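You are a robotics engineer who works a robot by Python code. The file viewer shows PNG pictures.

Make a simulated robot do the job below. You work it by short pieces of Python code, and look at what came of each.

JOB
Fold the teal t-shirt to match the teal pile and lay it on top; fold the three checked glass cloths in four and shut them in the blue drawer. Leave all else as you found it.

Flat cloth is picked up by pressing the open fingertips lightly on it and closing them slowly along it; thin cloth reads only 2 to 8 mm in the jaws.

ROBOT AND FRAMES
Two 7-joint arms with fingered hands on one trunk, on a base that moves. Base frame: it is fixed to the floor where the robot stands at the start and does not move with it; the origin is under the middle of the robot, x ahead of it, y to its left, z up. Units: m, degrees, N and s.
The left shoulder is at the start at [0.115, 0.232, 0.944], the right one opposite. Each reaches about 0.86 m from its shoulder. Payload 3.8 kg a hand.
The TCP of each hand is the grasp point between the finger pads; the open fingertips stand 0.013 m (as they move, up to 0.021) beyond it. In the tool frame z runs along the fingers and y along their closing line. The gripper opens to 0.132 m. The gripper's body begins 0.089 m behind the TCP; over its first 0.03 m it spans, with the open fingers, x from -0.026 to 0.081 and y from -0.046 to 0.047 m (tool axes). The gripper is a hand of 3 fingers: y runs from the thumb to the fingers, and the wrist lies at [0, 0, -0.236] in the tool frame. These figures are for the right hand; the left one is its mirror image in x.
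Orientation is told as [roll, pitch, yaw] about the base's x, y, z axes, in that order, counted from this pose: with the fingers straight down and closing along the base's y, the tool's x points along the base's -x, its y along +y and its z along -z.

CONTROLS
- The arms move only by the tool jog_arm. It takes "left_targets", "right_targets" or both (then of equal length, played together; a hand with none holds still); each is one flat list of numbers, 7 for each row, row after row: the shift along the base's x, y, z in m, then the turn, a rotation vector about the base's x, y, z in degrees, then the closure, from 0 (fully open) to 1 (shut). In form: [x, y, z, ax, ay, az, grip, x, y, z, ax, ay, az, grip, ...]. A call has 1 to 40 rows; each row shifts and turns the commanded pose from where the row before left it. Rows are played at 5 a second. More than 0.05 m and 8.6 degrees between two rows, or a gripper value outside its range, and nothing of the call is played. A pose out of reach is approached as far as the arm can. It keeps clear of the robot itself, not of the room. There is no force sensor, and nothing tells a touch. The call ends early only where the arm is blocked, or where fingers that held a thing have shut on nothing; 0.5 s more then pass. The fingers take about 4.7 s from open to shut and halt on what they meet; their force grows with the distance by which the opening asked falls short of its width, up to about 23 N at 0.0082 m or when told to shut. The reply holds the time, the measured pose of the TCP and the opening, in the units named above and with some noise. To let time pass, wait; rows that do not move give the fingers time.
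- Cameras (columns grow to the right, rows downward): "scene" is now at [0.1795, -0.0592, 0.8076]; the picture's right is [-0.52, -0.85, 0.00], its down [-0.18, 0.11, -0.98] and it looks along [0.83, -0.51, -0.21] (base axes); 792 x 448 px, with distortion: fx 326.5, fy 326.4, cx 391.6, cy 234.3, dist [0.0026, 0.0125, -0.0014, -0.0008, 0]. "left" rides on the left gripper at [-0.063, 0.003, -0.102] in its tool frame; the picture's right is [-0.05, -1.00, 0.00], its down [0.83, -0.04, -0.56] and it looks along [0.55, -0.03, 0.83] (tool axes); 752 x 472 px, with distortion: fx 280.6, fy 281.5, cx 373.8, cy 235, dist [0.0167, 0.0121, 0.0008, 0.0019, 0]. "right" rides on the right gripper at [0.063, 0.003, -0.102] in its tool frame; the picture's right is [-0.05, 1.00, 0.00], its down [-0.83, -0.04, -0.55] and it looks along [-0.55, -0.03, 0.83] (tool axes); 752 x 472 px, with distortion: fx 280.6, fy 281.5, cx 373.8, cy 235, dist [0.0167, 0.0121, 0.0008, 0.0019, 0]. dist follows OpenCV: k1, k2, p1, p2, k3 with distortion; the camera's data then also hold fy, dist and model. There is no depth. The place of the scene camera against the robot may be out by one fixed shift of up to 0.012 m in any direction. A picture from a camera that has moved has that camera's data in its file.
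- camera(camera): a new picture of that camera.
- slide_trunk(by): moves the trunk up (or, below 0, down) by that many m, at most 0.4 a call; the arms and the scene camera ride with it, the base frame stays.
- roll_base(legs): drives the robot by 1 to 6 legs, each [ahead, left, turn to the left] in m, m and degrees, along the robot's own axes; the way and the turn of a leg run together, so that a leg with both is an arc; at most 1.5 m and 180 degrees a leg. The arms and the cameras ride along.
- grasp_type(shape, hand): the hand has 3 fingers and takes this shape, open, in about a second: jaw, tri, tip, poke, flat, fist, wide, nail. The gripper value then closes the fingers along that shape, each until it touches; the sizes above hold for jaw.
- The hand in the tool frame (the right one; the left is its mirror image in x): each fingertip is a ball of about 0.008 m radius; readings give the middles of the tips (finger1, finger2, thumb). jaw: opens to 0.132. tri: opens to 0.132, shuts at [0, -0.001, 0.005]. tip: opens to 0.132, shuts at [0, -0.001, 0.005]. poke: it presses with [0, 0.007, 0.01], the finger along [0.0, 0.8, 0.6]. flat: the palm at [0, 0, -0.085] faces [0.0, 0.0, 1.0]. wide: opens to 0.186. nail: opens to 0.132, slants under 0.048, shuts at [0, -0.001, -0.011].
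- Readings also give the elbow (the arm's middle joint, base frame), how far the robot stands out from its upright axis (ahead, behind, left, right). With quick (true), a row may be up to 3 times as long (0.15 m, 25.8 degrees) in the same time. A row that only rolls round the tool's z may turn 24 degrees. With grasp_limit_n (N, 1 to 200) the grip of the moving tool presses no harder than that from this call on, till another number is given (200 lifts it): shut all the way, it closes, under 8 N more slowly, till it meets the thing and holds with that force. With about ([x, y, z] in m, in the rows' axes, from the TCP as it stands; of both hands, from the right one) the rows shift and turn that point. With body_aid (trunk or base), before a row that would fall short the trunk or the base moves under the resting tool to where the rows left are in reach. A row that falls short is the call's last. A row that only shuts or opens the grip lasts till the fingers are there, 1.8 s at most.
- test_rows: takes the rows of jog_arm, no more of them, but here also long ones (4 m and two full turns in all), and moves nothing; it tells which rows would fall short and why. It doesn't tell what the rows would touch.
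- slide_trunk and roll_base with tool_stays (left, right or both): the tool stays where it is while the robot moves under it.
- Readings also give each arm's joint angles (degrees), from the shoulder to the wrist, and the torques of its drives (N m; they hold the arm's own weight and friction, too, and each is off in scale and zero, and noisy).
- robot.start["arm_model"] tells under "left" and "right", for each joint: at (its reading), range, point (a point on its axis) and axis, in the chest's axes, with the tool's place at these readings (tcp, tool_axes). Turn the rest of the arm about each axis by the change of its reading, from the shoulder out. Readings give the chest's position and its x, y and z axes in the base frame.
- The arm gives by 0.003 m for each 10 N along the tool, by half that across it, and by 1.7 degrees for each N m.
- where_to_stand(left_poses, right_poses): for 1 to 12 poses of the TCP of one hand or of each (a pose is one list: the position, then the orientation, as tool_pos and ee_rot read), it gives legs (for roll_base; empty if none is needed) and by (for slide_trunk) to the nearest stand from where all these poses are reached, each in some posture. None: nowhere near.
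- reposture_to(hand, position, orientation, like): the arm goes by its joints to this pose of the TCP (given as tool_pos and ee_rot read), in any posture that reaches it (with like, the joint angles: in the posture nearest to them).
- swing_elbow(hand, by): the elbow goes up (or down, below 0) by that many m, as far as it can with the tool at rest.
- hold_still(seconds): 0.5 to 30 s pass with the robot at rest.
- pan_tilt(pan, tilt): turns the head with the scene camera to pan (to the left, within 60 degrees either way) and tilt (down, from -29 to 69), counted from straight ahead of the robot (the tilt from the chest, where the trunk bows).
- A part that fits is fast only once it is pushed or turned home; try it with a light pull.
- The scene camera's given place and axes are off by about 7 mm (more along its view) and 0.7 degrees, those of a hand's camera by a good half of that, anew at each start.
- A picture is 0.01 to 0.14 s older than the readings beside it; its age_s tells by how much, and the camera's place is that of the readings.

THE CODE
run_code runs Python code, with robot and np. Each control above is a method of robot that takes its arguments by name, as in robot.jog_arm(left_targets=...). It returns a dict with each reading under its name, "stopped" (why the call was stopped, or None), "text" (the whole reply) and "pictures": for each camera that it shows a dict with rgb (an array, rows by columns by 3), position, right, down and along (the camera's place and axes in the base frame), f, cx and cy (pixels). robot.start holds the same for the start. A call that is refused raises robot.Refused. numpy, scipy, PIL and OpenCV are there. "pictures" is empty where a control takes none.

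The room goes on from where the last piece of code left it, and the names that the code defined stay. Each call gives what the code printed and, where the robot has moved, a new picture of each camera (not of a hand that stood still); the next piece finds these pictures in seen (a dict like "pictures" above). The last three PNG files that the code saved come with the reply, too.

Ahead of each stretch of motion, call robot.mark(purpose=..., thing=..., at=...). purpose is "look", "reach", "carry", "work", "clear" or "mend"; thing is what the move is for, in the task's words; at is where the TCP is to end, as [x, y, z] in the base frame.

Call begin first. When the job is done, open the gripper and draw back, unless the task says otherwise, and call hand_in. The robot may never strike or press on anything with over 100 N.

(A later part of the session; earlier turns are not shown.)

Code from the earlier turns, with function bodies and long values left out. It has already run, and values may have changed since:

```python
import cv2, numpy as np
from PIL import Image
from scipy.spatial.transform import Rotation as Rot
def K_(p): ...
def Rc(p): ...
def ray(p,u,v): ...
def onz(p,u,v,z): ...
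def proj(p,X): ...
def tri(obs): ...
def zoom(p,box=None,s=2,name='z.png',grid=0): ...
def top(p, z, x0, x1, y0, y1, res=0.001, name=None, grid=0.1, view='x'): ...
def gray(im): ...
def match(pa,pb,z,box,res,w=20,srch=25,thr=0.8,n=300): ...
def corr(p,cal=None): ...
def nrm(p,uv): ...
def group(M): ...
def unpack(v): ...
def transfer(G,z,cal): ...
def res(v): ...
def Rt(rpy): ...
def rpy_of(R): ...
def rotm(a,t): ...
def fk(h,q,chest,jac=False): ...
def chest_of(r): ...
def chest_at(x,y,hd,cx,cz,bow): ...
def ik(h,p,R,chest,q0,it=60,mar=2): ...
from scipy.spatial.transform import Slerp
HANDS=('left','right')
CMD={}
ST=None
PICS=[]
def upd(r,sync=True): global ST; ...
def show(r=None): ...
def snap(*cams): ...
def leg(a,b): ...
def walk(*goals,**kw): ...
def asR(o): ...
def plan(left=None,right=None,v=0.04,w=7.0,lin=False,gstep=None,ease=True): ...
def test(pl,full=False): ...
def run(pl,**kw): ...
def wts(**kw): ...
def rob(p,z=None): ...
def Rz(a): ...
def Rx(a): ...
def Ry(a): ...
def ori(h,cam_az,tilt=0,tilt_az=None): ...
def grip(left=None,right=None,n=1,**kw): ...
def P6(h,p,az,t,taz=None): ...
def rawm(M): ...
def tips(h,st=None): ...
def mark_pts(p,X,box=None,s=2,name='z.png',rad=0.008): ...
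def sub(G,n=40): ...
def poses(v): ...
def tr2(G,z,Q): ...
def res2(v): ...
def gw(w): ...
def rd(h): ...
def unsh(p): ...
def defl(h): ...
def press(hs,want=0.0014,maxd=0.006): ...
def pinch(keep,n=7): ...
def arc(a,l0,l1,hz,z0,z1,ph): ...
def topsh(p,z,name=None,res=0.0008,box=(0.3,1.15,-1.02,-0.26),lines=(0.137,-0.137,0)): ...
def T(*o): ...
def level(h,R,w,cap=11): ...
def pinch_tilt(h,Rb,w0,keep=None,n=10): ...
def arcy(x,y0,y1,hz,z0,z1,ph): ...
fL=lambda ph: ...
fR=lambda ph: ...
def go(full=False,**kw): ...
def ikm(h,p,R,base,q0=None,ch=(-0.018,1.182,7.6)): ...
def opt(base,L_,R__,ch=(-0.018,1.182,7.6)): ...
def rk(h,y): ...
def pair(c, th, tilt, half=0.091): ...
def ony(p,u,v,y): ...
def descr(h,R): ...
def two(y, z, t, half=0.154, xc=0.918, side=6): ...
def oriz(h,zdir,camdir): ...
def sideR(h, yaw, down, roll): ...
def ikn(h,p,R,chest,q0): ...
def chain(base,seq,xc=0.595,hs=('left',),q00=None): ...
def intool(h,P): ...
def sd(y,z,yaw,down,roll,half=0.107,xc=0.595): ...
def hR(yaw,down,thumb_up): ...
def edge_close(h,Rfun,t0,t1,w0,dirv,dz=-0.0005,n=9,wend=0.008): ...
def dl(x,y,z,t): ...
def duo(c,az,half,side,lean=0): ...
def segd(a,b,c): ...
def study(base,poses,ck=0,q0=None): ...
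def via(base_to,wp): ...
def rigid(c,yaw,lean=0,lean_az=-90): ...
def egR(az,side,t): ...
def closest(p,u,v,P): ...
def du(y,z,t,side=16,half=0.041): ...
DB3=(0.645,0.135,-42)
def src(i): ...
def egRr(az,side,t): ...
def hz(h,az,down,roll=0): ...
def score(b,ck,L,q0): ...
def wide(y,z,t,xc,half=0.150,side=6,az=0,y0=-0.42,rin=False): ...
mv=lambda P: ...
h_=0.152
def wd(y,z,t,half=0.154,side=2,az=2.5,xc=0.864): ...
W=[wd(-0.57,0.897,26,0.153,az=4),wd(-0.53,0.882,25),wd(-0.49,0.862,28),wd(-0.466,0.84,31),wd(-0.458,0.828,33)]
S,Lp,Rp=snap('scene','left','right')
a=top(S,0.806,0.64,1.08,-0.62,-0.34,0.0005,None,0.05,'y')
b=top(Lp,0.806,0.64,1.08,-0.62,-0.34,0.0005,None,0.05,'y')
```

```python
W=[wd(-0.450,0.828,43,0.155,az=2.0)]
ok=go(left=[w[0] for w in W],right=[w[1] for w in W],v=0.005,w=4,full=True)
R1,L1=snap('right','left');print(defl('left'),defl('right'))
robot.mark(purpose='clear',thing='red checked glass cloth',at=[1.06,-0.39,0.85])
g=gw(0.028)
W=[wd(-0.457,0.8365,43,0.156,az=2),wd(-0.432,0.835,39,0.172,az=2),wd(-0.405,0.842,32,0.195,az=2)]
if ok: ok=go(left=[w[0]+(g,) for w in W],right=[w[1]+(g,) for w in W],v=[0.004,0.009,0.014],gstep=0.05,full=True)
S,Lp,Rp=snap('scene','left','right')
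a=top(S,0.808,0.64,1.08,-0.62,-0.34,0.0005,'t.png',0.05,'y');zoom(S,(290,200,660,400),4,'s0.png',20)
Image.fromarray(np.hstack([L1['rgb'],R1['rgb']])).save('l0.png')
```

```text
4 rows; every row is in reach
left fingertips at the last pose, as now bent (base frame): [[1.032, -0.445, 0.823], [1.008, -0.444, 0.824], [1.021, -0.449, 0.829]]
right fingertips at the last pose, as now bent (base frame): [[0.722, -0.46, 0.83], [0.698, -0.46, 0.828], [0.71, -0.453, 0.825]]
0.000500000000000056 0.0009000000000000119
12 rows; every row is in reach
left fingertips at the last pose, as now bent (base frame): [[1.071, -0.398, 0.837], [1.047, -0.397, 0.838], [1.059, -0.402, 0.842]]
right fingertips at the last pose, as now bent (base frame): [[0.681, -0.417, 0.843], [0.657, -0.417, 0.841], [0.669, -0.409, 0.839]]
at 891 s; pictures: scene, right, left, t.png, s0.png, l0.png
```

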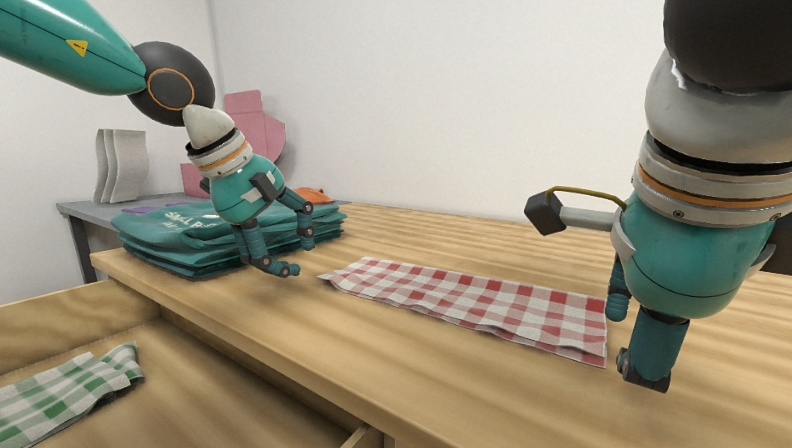

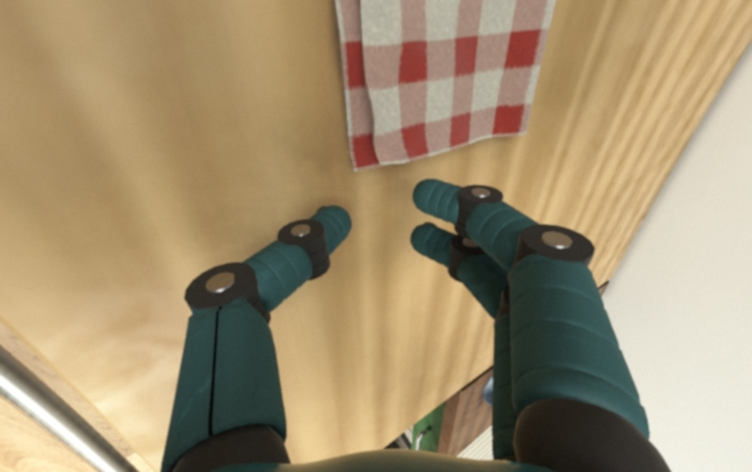

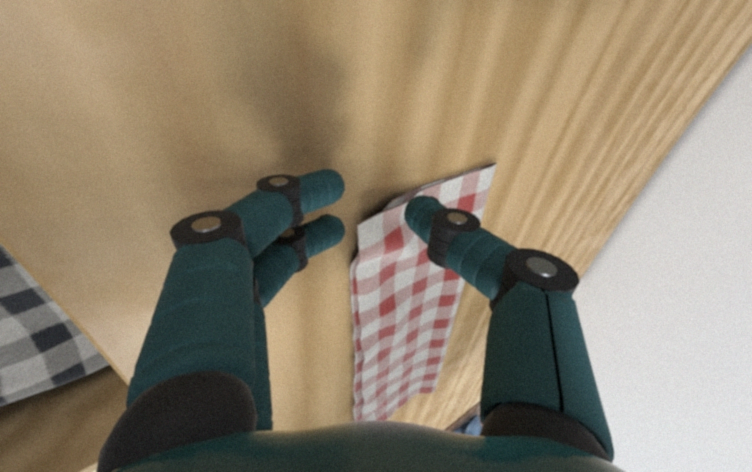

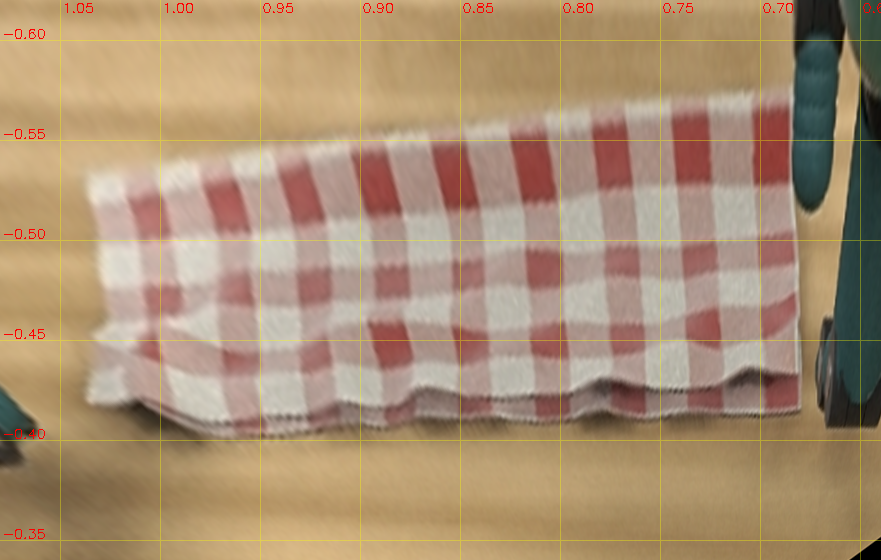

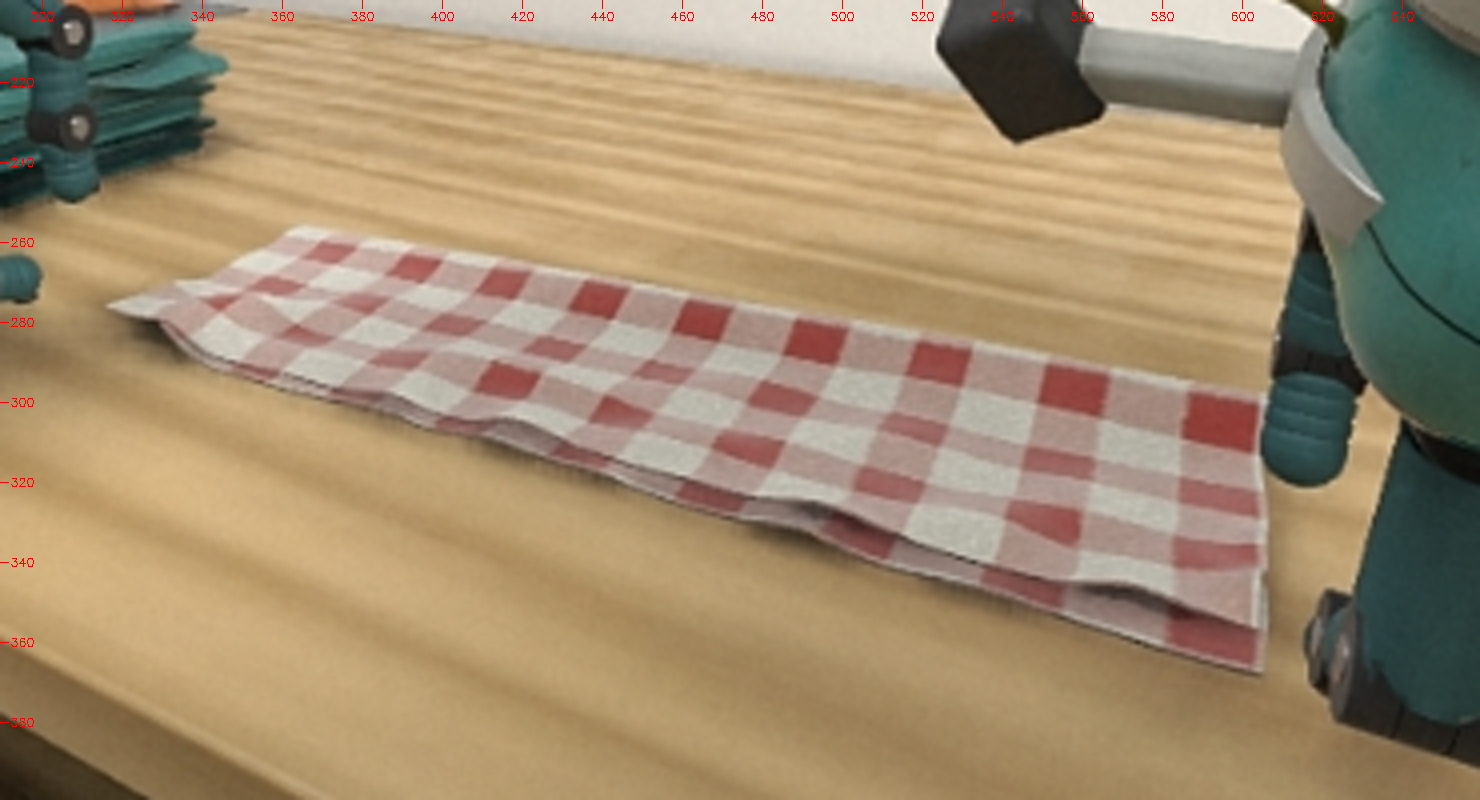

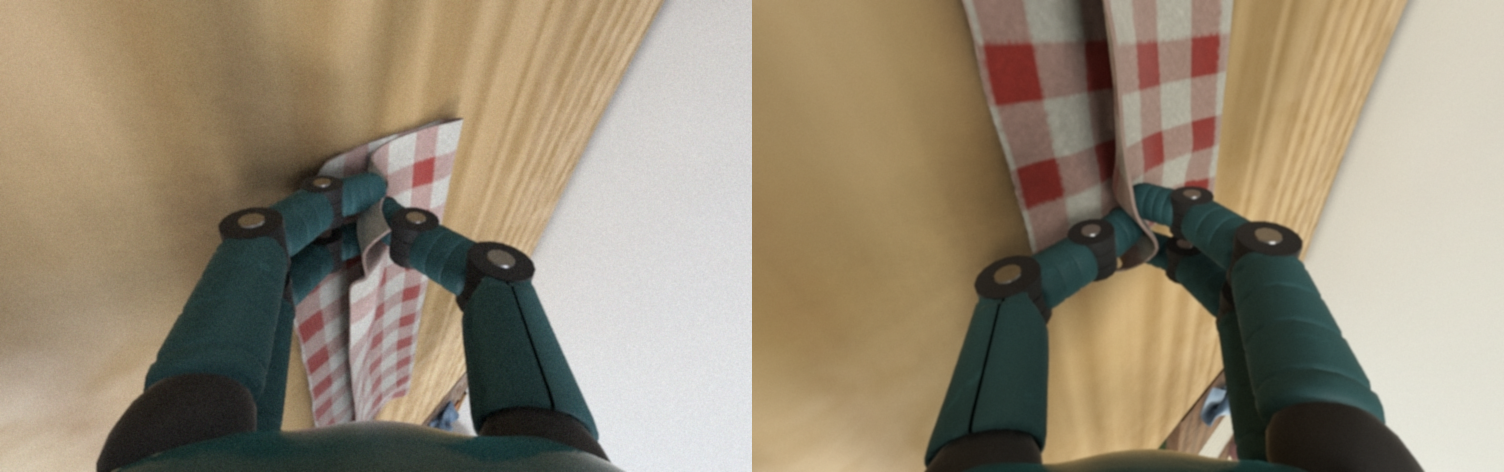

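```python
g=gw(0.052)
cM=np.array([0.862,-0.477,0.0])
qn={h:ST[h+'_joint angles'] for h in HANDS}
for b in [tuple(ST['robot x, y, heading']),(0.585,0.05,-50),(0.59,0.04,-45)]:
    print(b);study(b,[('mid',duo(cM+[0,0,0.9],50,0.12,8)),('pre',duo(cM+[0,0,0.895],93,0.05,16)),('pinch',duo(cM+[0,0,0.812],93,0.037,17)),('up',duo(cM+[0,0.04,0.995],93,0.037,17))],70,qn)
```

```text
(0.5816, 0.0598, -57.7)
   mid | l e0.000 m47 [123, 48, -100, 84, -68, 66, 74] head 0.43 elb z 1.21 | r e0.000 m30 [110, 47, -81, 55, -75, 85, 14] head 0.45 elb z 1.14
   pre | l e0.000 m33 [136, 35, -114, 89, -72, 49, 134] head 0.39 elb z 1.25 | r e0.010 m9 [114, 18, -86, 11, -67, 98, -43] head 0.35 elb z 1.12
   pinch | l e0.000 m30 [127, 30, -117, 84, -80, 42, 138] head 0.37 elb z 1.20 | r e0.009 m9 [107, 15, -89, 11, -65, 91, -44] head 0.33 elb z 1.08
   up | l e0.000 m30 [140, 45, -103, 95, -72, 61, 135] head 0.39 elb z 1.29 | r e0.000 m17 [131, 25, -119, 29, -30, 98, -35] head 0.40 elb z 1.21
(0.585, 0.05, -50)
   mid | l e0.000 m44 [121, 38, -93, 76, -71, 71, 71] head 0.42 elb z 1.19 | r e0.000 m30 [103, 62, -75, 72, -78, 85, 23] head 0.50 elb z 1.14
   pre | l e0.000 m36 [134, 27, -108, 82, -72, 52, 130] head 0.38 elb z 1.24 | r e0.000 m29 [119, 39, -111, 42, -43, 86, -33] head 0.44 elb z 1.17
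   pinch | l e0.000 m35 [126, 21, -112, 77, -78, 45, 133] head 0.34 elb z 1.18 | r e0.000 m36 [112, 37, -111, 43, -44, 78, -34] head 0.42 elb z 1.13
   up | l e0.000 m34 [136, 36, -95, 89, -74, 65, 132] head 0.38 elb z 1.27 | r e0.000 m28 [134, 44, -117, 57, -35, 87, -25] head 0.46 elb z 1.25
(0.59, 0.04, -45)
   mid | l e0.000 m45 [123, 31, -94, 73, -69, 70, 69] head 0.40 elb z 1.19 | r e0.000 m30 [97, 72, -70, 83, -79, 85, 27] head 0.52 elb z 1.14
   pre | l e0.000 m34 [136, 21, -109, 79, -68, 51, 127] head 0.36 elb z 1.24 | r e0.000 m30 [114, 53, -96, 59, -57, 85, -22] head 0.48 elb z 1.17
   pinch | l e0.000 m34 [128, 15, -113, 73, -74, 44, 129] head 0.33 elb z 1.18 | r e0.000 m37 [106, 51, -97, 60, -58, 78, -23] head 0.46 elb z 1.13
   up | l e0.000 m30 [140, 31, -98, 86, -70, 62, 129] head 0.38 elb z 1.28 | r e0.000 m30 [133, 56, -111, 70, -42, 85, -17] head 0.45 elb z 1.26
at 891 s; pictures: none, as the robot has not moved
```

```python
PB2=(0.59,0.045,-47)
robot.mark(purpose='reach',thing='red checked glass cloth: middle line for the second fold',at=[0.859,-0.44,0.812])
Lw,Rw=duo(cM+[0,0,0.895],93,0.05,16);Lv,Rv_=via(PB2,Lw+(g,)),via(PB2,Rw+(g,))
SL=Slerp([0,1],Rot.from_matrix([CMD['left'][1],Lv[1]]));SR=Slerp([0,1],Rot.from_matrix([CMD['right'][1],Rv_[1]]))
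ok=go(left=[((1.02,-0.40,0.89),SL(0.25).as_matrix(),gw(0.036)),((0.87,-0.42,0.91),SL(0.7).as_matrix(),g),Lv],
      right=[((0.66,-0.44,0.89),SR(0.25).as_matrix(),gw(0.036)),((0.70,-0.53,0.905),SR(0.7).as_matrix(),g),Rv_],v=0.035,full=True)
if ok:
    walk(PB2);upd(robot.pan_tilt(pan=-14,tilt=10),sync=False)
show()
S,Lp,Rp=snap('scene','left','right')
a=top(Lp,0.808,0.65,1.07,-0.60,-0.37,0.0005,None,0.05,'y');b=top(Rp,0.808,0.65,1.07,-0.60,-0.37,0.0005,None,0.05,'y')
Image.fromarray(np.vstack([a,b])).save('t.png')
```

```text
17 rows; every row is in reach
left fingertips at the last pose, as now bent (base frame): [[0.739, -0.441, 0.887], [0.736, -0.464, 0.894], [0.782, -0.459, 0.891]]
right fingertips at the last pose, as now bent (base frame): [[0.722, -0.56, 0.888], [0.725, -0.538, 0.894], [0.768, -0.555, 0.892]]
left [0.8615, -0.4273, 0.8952] [-0.1, 16.1, 93.0] w 0.051 q [125.3, 25.2, -93.1, 79.9, -84.5, 63.3, 131.8] elb [0.9998, -0.1078, 1.1879]
right [0.8661, -0.5272, 0.8953] [0.2, -15.8, 93.1] w 0.0503 q [102.5, 47.5, -66.2, 53.8, -79.0, 98.7, -20.3] elb [0.5981, -0.468, 1.1101]
t 897.1 base [0.5963, 0.0497, -47.2] out [0.71, 0.28, 0.3, 0.41] chest [0.6132, 0.0241, 1.1086] bow 22.8 trunk [-0.407, 0.074]
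at 897 s; pictures: scene, right, left, t.png
```

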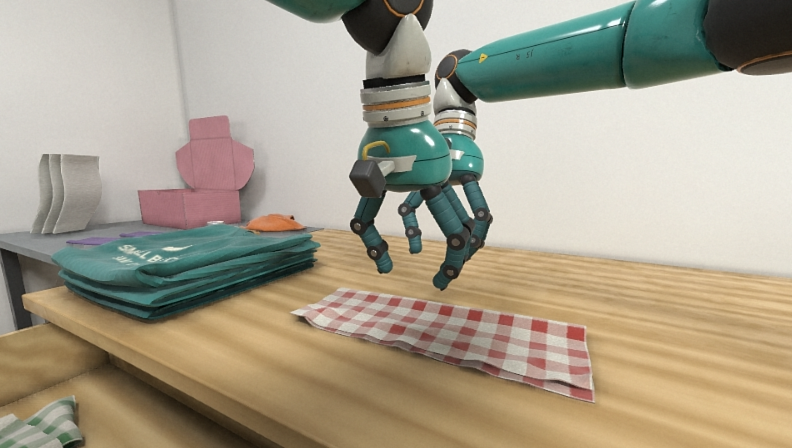

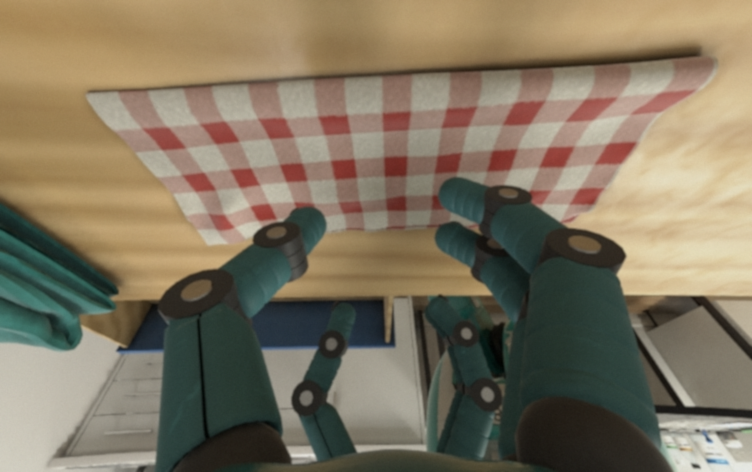

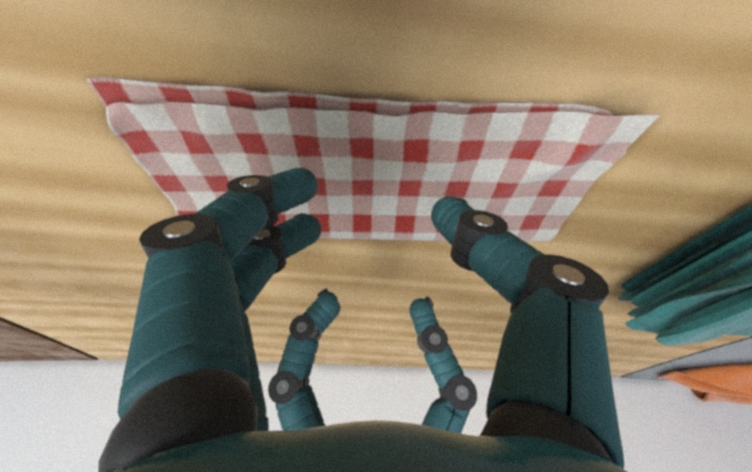

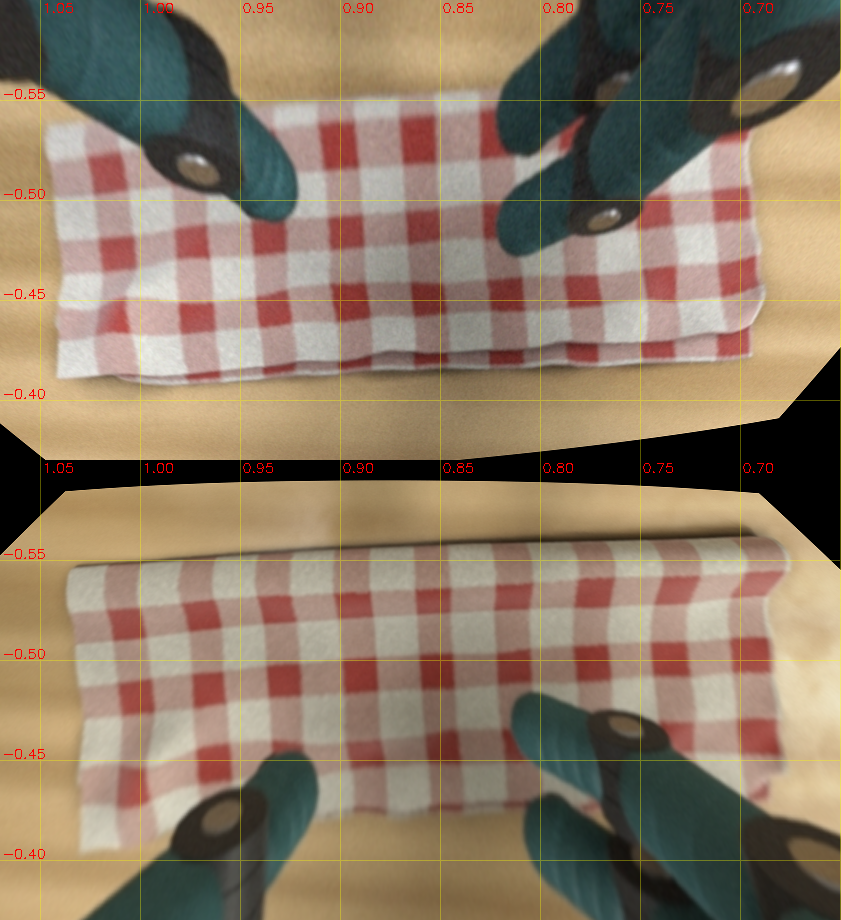

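```python
Lw,Rw=duo((0.862,-0.486,0.9),93,0.037,17)
RLp,hl=level('left',Lw[1],0.052);RRp,hr=level('right',Rw[1],0.052)
pL=np.array([0.8645,-0.448,0.8005+hl-0.003]);pR=np.array([0.8605,-0.523,0.8005+hr-0.003])
ok=go(left=[(pL+[0,0,0.018],RLp),(pL,RLp)],right=[(pR+[0,0,0.018],RRp),(pR,RRp)],v=[0.025,0.007],full=True)
if ok:
    press(['left','right'],want=0.0026,maxd=0.005)
    print(tips('left'),tips('right'))
    grip(left=gw(0.028),right=gw(0.028),n=5);rd('left');rd('right')
S,Lp,Rp=snap('scene','left','right')
zoom(S,(270,220,620,420),4,'s0.png')
```

```text
7 rows; every row is in reach
left fingertips at the last pose, as now bent (base frame): [[0.83, -0.44, 0.806], [0.831, -0.463, 0.813], [0.899, -0.448, 0.806]]
right fingertips at the last pose, as now bent (base frame): [[0.828, -0.535, 0.805], [0.827, -0.512, 0.812], [0.896, -0.52, 0.806]]
defl {'left': (np.float64(0.8115), np.float64(0.0039)), 'right': (np.float64(0.8115), np.float64(0.0036))}
[[ 0.8306 -0.4397  0.8091]
 [ 0.8319 -0.4628  0.816 ]
 [ 0.8996 -0.4481  0.8089]] [[ 0.8278 -0.5343  0.8086]
 [ 0.8268 -0.5109  0.8146]
 [ 0.8964 -0.5193  0.8097]]
left cmd [ 0.8645 -0.448   0.8115] meas [0.8637, -0.4482, 0.8146] [4.2, 17.3, 94.1] w 0.0259 tq [10.97, 5.12, 4.34, -1.29, -0.14, 0.37, -0.02] tips [[-0.0121, 0.0203, 0.0044], [0.012, 0.0196, 0.0048], [-0.0003, -0.0182, 0.0031]]
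right cmd [ 0.8605 -0.523   0.8115] meas [0.8613, -0.5231, 0.8144] [3.9, -16.8, 92.0] w 0.0251 tq [18.76, 4.58, 3.12, 0.6, -0.09, -0.54, 0.05] tips [[0.0123, 0.0205, 0.0035], [-0.0122, 0.0182, 0.004], [0.0001, -0.019, 0.0028]]
at 901 s; pictures: scene, right, left, s0.png
```

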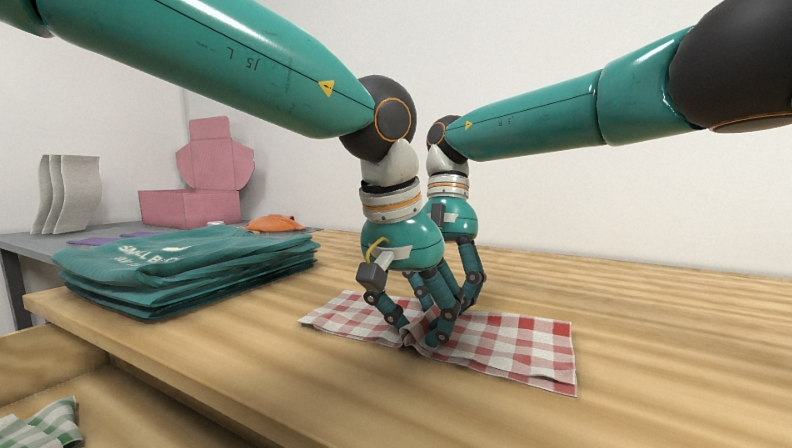

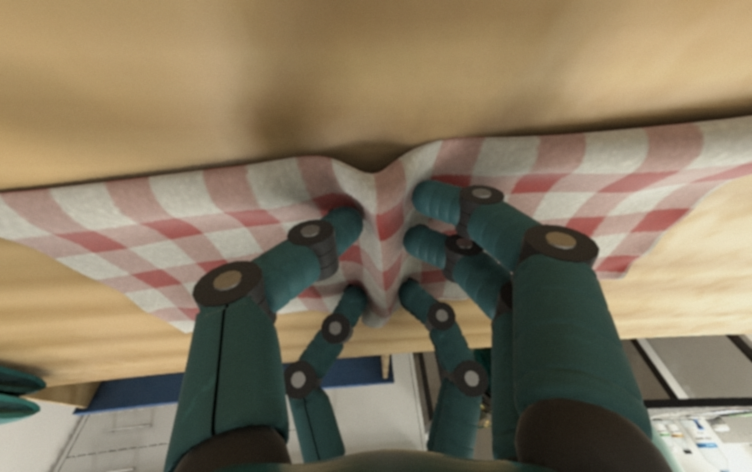

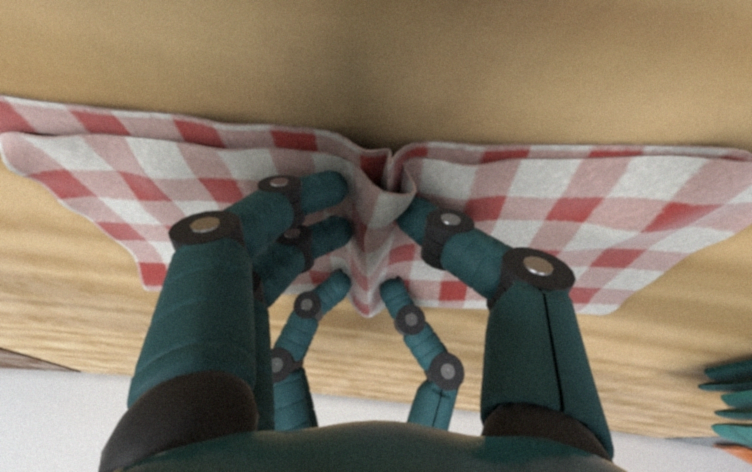

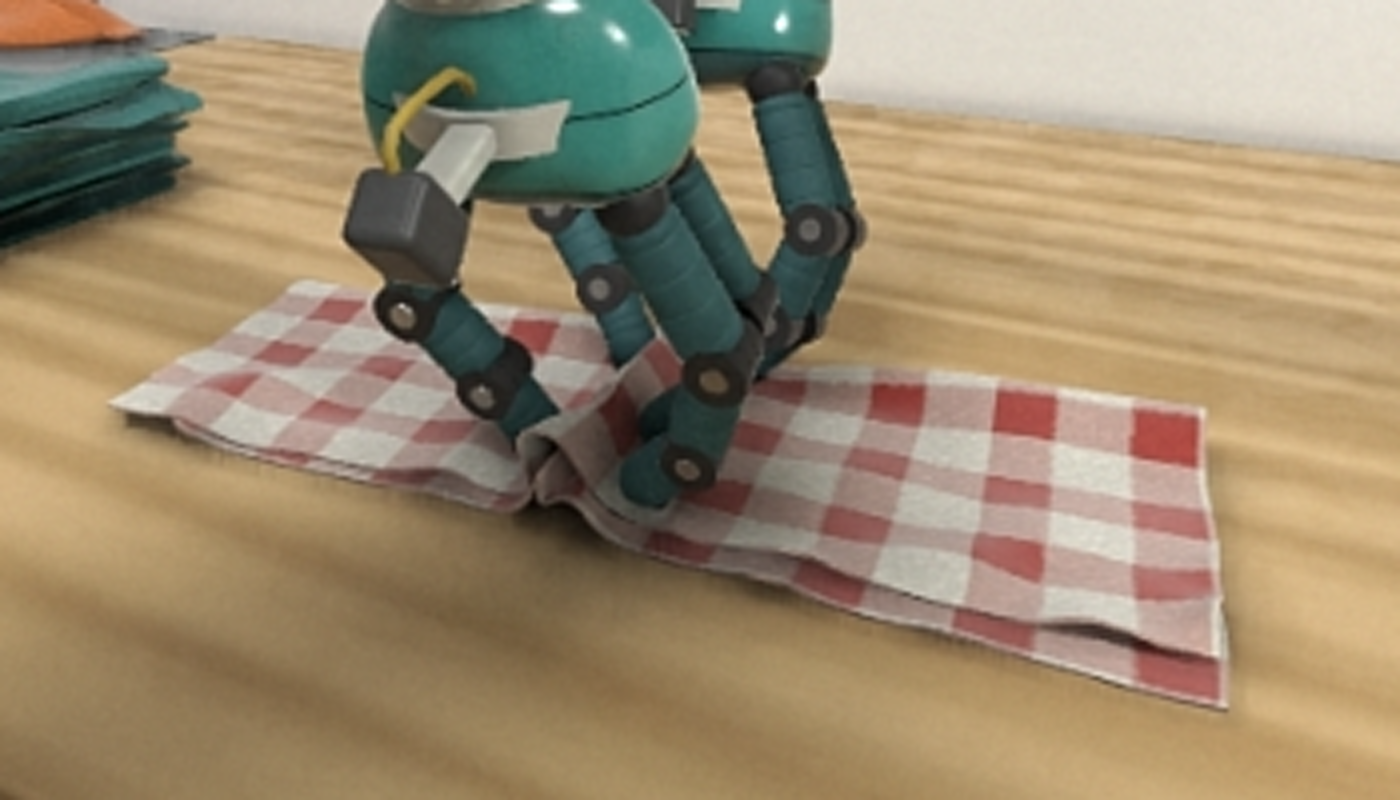

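```python
zoom(Lp,(310,115,460,235),8,'l0.png',10);zoom(S,(380,315,440,360),18,'s0.png',10)
```

```text
at 901 s; pictures: l0.png, s0.png
```

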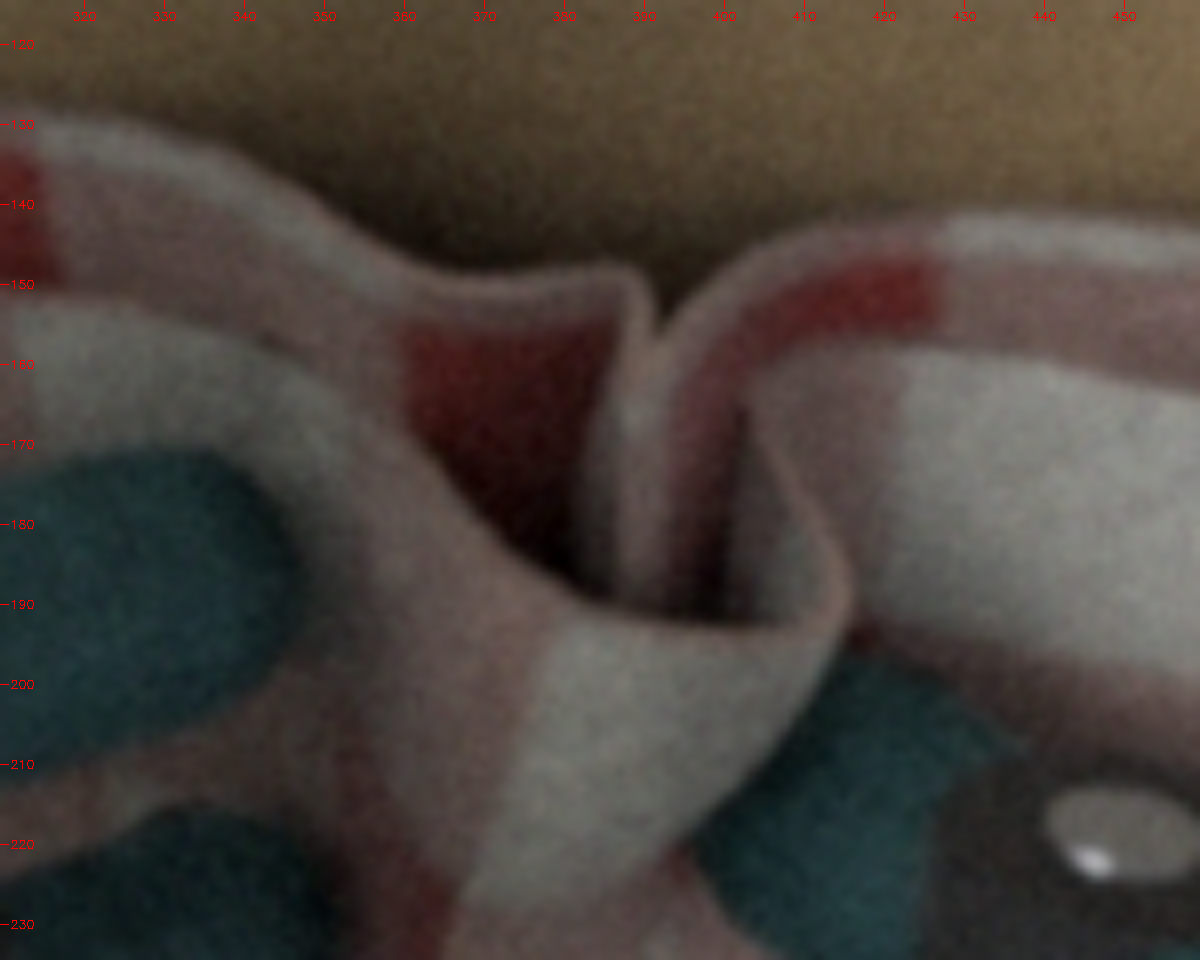

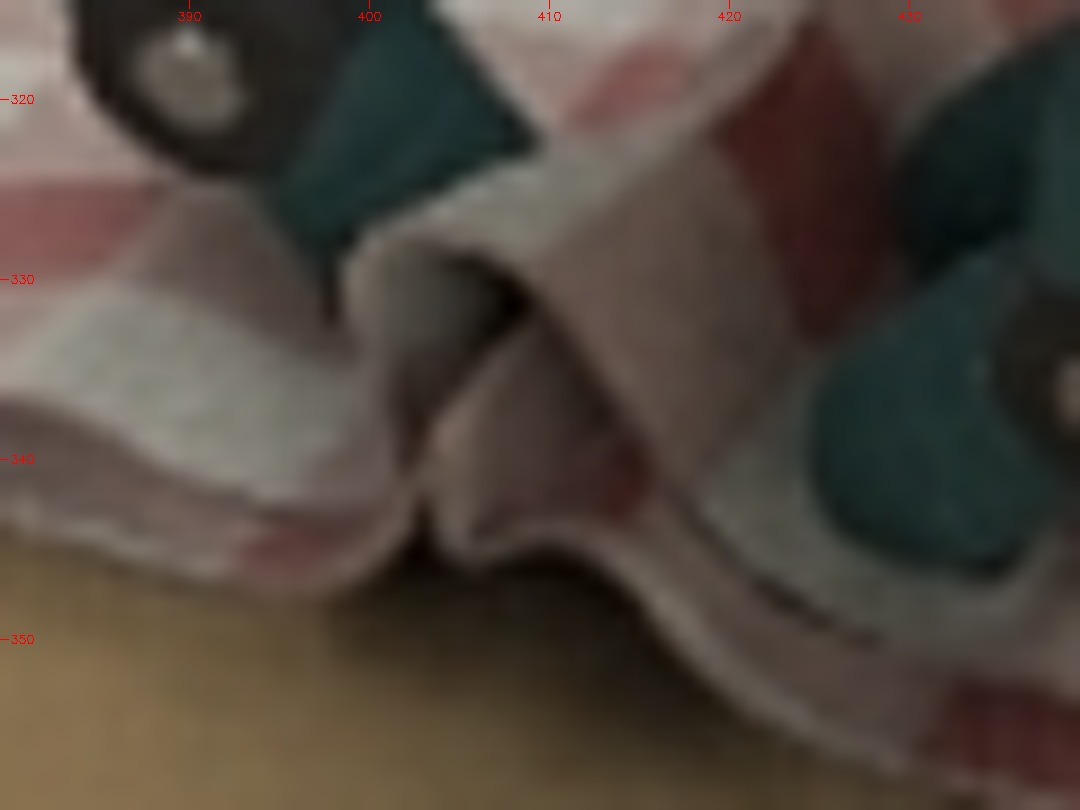

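```python
grip(left=1.0,right=1.0,n=3);grip(left=1.0,right=1.0,n=2);rd('left');rd('right')
robot.mark(purpose='work',thing='red checked glass cloth: second fold',at=[0.86,-0.42,0.995])
a,b=CMD['left'][0].copy(),CMD['right'][0].copy()
D=[np.array(x) for x in ([0,0,0.02],[-0.001,0.004,0.11],[-0.003,0.025,0.185])]
ok=go(left=[(a+d,) for d in D],right=[(b+d,) for d in D],v=[0.007,0.018,0.02],full=True)
rd('left');rd('right')
S,Lp,Rp=snap('scene','left','right')
zoom(S,(300,100,540,380),4,'s0.png',20);zoom(Lp,(310,0,470,220),4,'l0.png',20)
```

```text
left cmd [ 0.8645 -0.448   0.8115] meas [0.8642, -0.4487, 0.8147] [4.1, 17.3, 94.1] w 0.0097 tq [10.32, 4.57, 3.68, -0.84, -0.01, 0.43, 0.03] tips [[-0.0122, 0.0106, 0.0034], [0.0124, 0.0089, 0.004], [-0.0004, -0.0066, 0.0009]]
right cmd [ 0.8605 -0.523   0.8115] meas [0.8615, -0.5225, 0.8142] [3.7, -16.9, 92.1] w 0.0113 tq [19.27, 5.22, 3.14, 0.45, -0.31, -0.5, 0.12] tips [[0.012, 0.0101, 0.0034], [-0.0126, 0.0091, 0.0018], [0.0004, -0.0066, -0.0002]]
13 rows; every row is in reach
left fingertips at the last pose, as now bent (base frame): [[0.85, -0.413, 0.991], [0.853, -0.436, 0.997], [0.869, -0.423, 0.995]]
right fingertips at the last pose, as now bent (base frame): [[0.848, -0.509, 0.991], [0.849, -0.486, 0.998], [0.865, -0.498, 0.996]]
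left cmd [ 0.8615 -0.423   0.9965] meas [0.8629, -0.4236, 0.9975] [4.0, 17.3, 94.2] w 0.0075 tq [11.47, 5.86, 6.35, -0.77, 0.59, 0.65, 0.05] tips [[-0.0118, 0.0097, 0.0045], [0.0124, 0.0089, 0.004], [-0.0004, -0.0066, 0.0009]]
right cmd [ 0.8575 -0.498   0.9965] meas [0.8582, -0.4971, 0.9967] [3.8, -16.8, 92.0] w 0.0082 tq [20.51, 5.67, 4.02, -1.38, -0.66, -0.19, 0.05] tips [[0.0134, 0.0093, 0.0036], [-0.013, 0.0077, 0.0031], [0.0004, -0.006, 0.0006]]
at 906 s; pictures: scene, right, left, s0.png, l0.png
```

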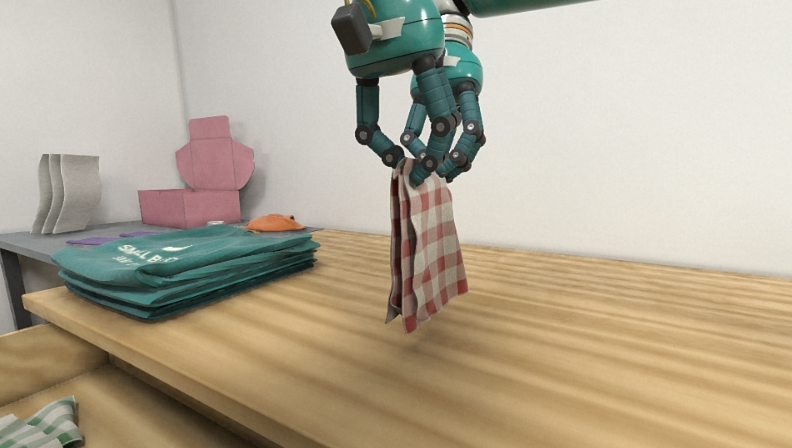

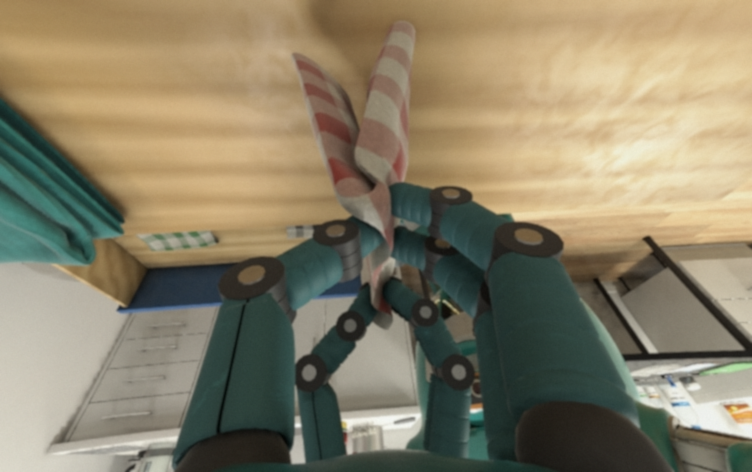

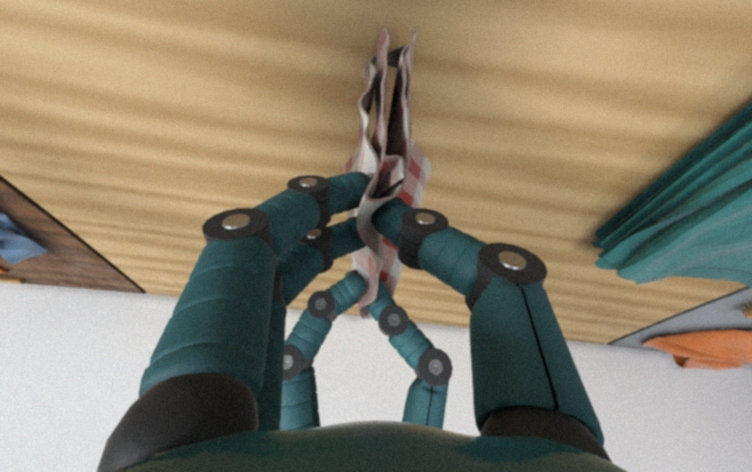

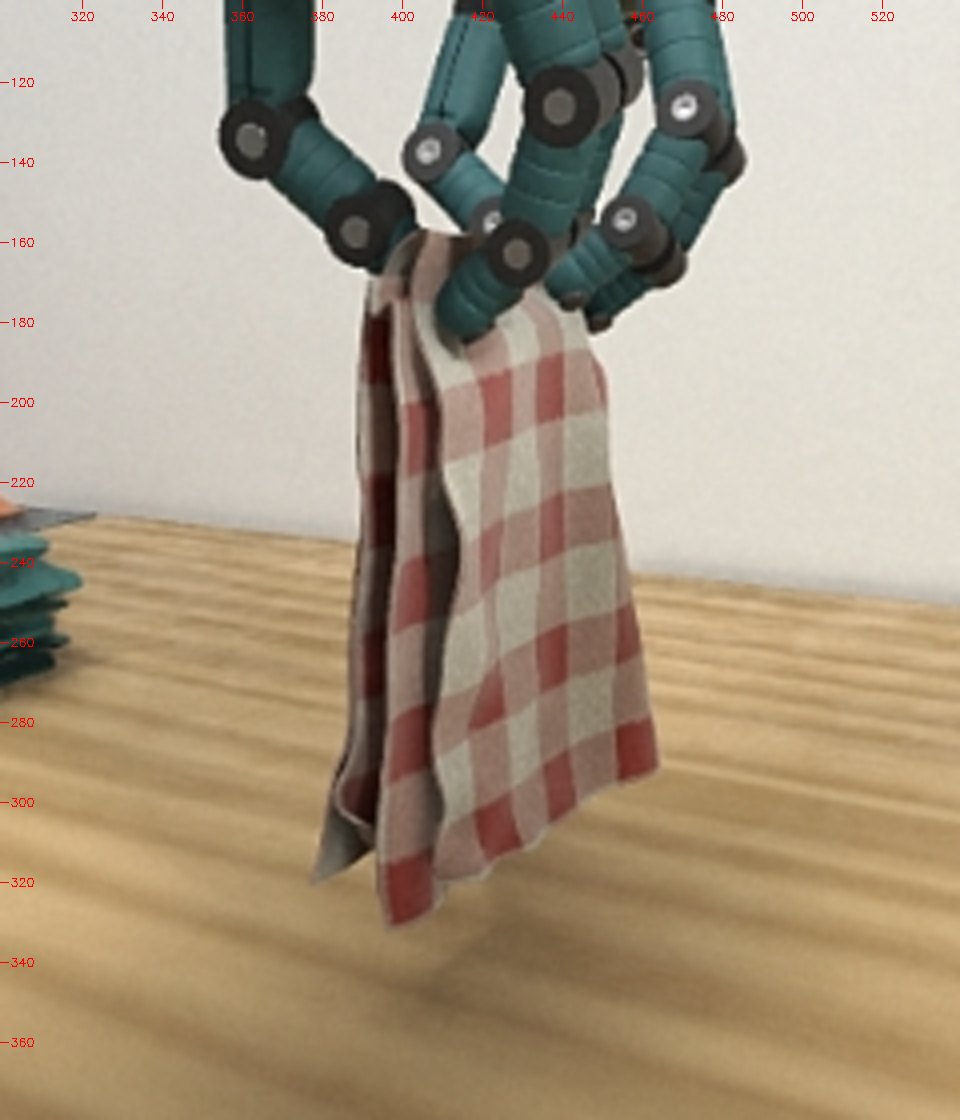

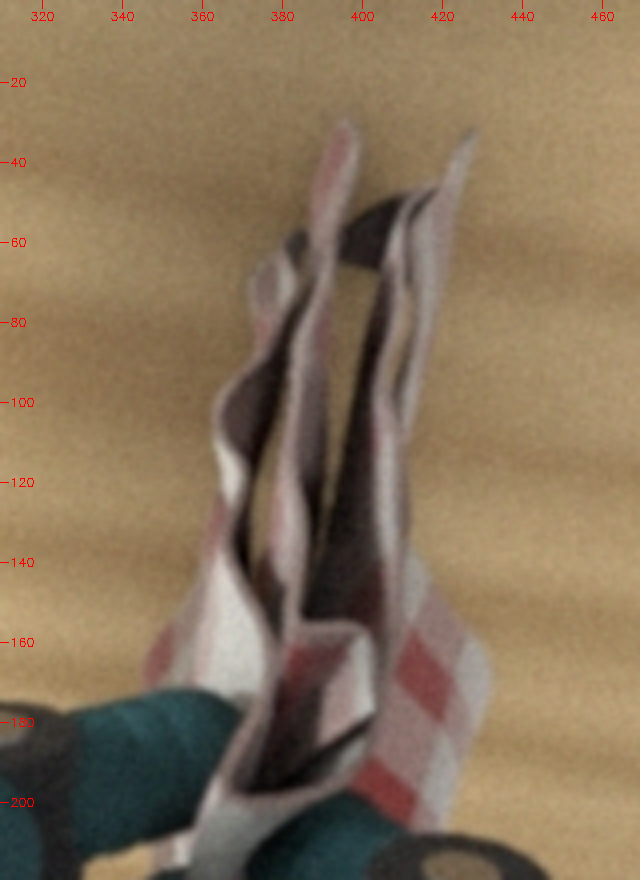

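```python
GRIP0={h:(CMD[h][0].copy(),CMD[h][1].copy()) for h in HANDS};C0=(GRIP0['left'][0]+GRIP0['right'][0])/2
robot.mark(purpose='carry',thing='red checked glass cloth',at=[1.16,-0.09,0.688])
tgt=[via(DB3,w) for w in rigid((1.08,-0.17,0.995),-91,4)]
cT=(tgt[0][0]+tgt[1][0])/2;print(cT)
W=[rigid(C0+(cT-C0)*f,-96*f,4*f,-95) for f in (0.25,0.5,0.75)]+[tgt]
ok=go(left=[w[0] for w in W],right=[w[1] for w in W],w=6,full=True)
if ok:
    walk(DB3)
    upd(robot.pan_tilt(pan=3,tilt=24))
show()
S,Lp,Rp=snap('scene','left','right')
print('panel',onz(Rp,560,5,0.775),onz(Rp,480,200,0.775),onz(Lp,190,0,0.775),onz(Lp,272,190,0.775))
top(S,0.668,0.82,1.42,-0.33,0.03,0.0006,'t.png',0.05,'y')
```

```text
[ 1.0019 -0.2935  0.995 ]
18 rows; every row is in reach
left fingertips at the last pose, as now bent (base frame): [[1.05, -0.292, 0.988], [1.027, -0.29, 0.995], [1.038, -0.307, 0.995]]
right fingertips at the last pose, as now bent (base frame): [[0.955, -0.278, 0.989], [0.978, -0.28, 0.996], [0.965, -0.294, 0.994]]
left [1.1168, -0.1722, 0.9951] [-0.4, 17.2, 2.0] w 0.0065 q [114.6, 48.0, -72.1, 67.7, -66.0, 97.3, 1.9] elb [1.1438, 0.1249, 1.1771]
right [1.0429, -0.1669, 0.9947] [-0.3, -16.9, 2.0] w 0.0074 q [124.5, 43.2, -79.1, 98.4, -84.2, 75.5, 129.8] elb [0.7291, -0.3389, 1.22]
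t 913.5 base [0.6374, 0.1314, -41.9] out [0.66, 0.28, 0.4, 0.35] chest [0.6625, 0.1118, 1.1122] bow 22.4 trunk [-0.41, 0.071]
panel [ 1.0169 -0.0087  0.775 ] [ 1.2438 -0.0112  0.775 ] [ 1.1338 -0.0158  0.775 ] [ 0.9222 -0.0397  0.775 ]
at 914 s; pictures: scene, right, left, t.png
```

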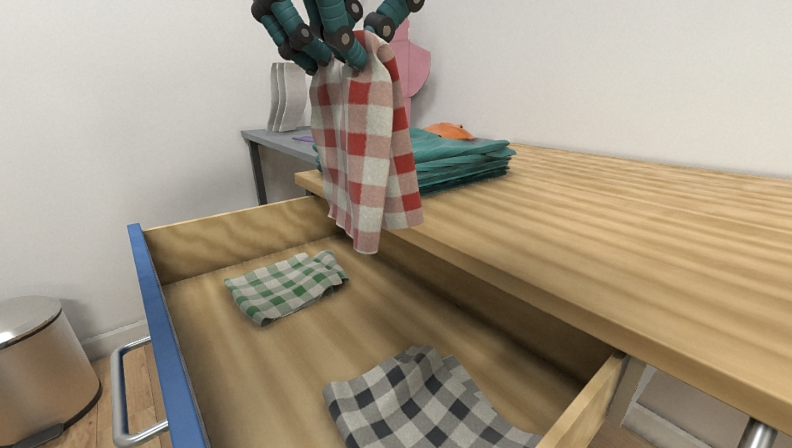

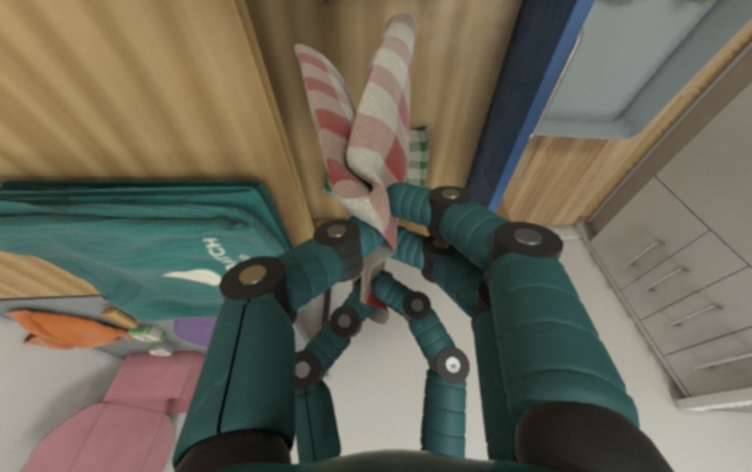

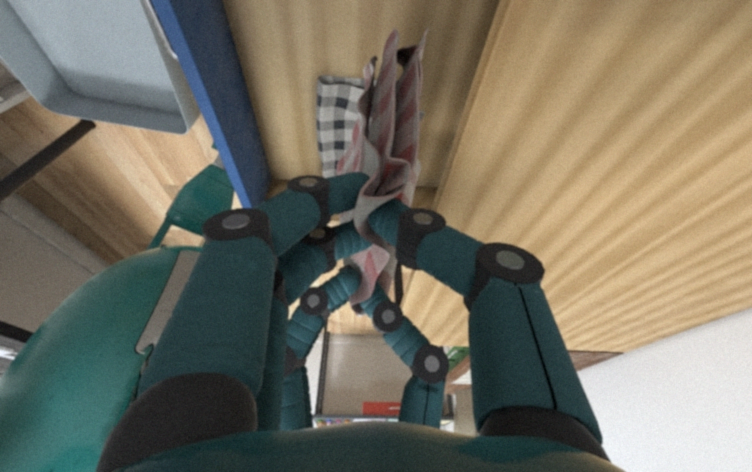

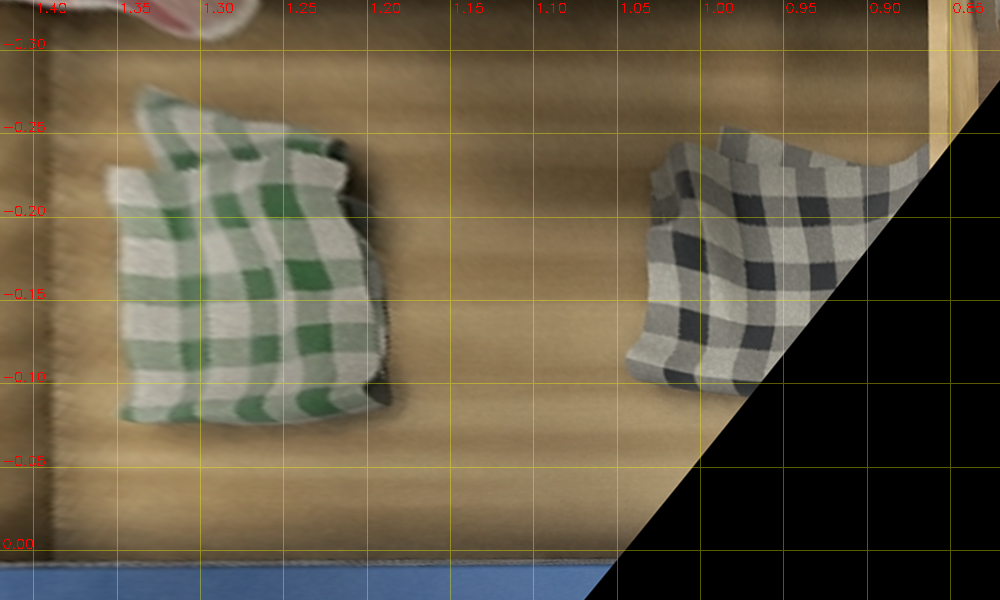

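```python
xc=1.116
W=[rigid((xc,y,z),-91,t) for y,z,t in [(-0.215,0.90,20),(-0.243,0.845,32),(-0.232,0.82,35),(-0.19,0.79,35),(-0.143,0.741,33),(-0.115,0.704,29),(-0.099,0.689,25)]]
ok=go(left=[w[0] for w in W],right=[w[1] for w in W],v=[0.03,0.02,0.01,0.012,0.013,0.012,0.008],full=True)
rd('left');rd('right')
S,Lp,Rp=snap('scene','left','right')
zoom(S,(210,230,520,448),4,'s0.png')
```

```text
27 rows; every row is in reach
left fingertips at the last pose, as now bent (base frame): [[1.163, -0.096, 0.68], [1.141, -0.096, 0.689], [1.153, -0.108, 0.692]]
right fingertips at the last pose, as now bent (base frame): [[1.067, -0.092, 0.679], [1.09, -0.09, 0.686], [1.079, -0.102, 0.689]]
left cmd [ 1.1535 -0.1014  0.6901] meas [1.153, -0.1012, 0.6897] [-22.5, 16.8, -4.8] w 0.0064 tq [10.66, 10.05, 7.38, 0.48, -0.08, -0.55, 0.1] tips [[-0.0119, 0.0089, 0.0027], [0.0117, 0.0056, 0.0028], [0.0001, -0.0067, 0.0006]]
right cmd [ 1.0785 -0.0966  0.6879] meas [1.0792, -0.0964, 0.6883] [-22.3, -15.0, 8.0] w 0.0075 tq [17.3, 2.28, 4.39, 1.47, -0.02, 0.54, 0.14] tips [[0.0134, 0.0093, 0.0036], [-0.0122, 0.0073, 0.0026], [-0.0005, -0.0048, 0.0007]]
at 921 s; pictures: scene, right, left, s0.png
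```

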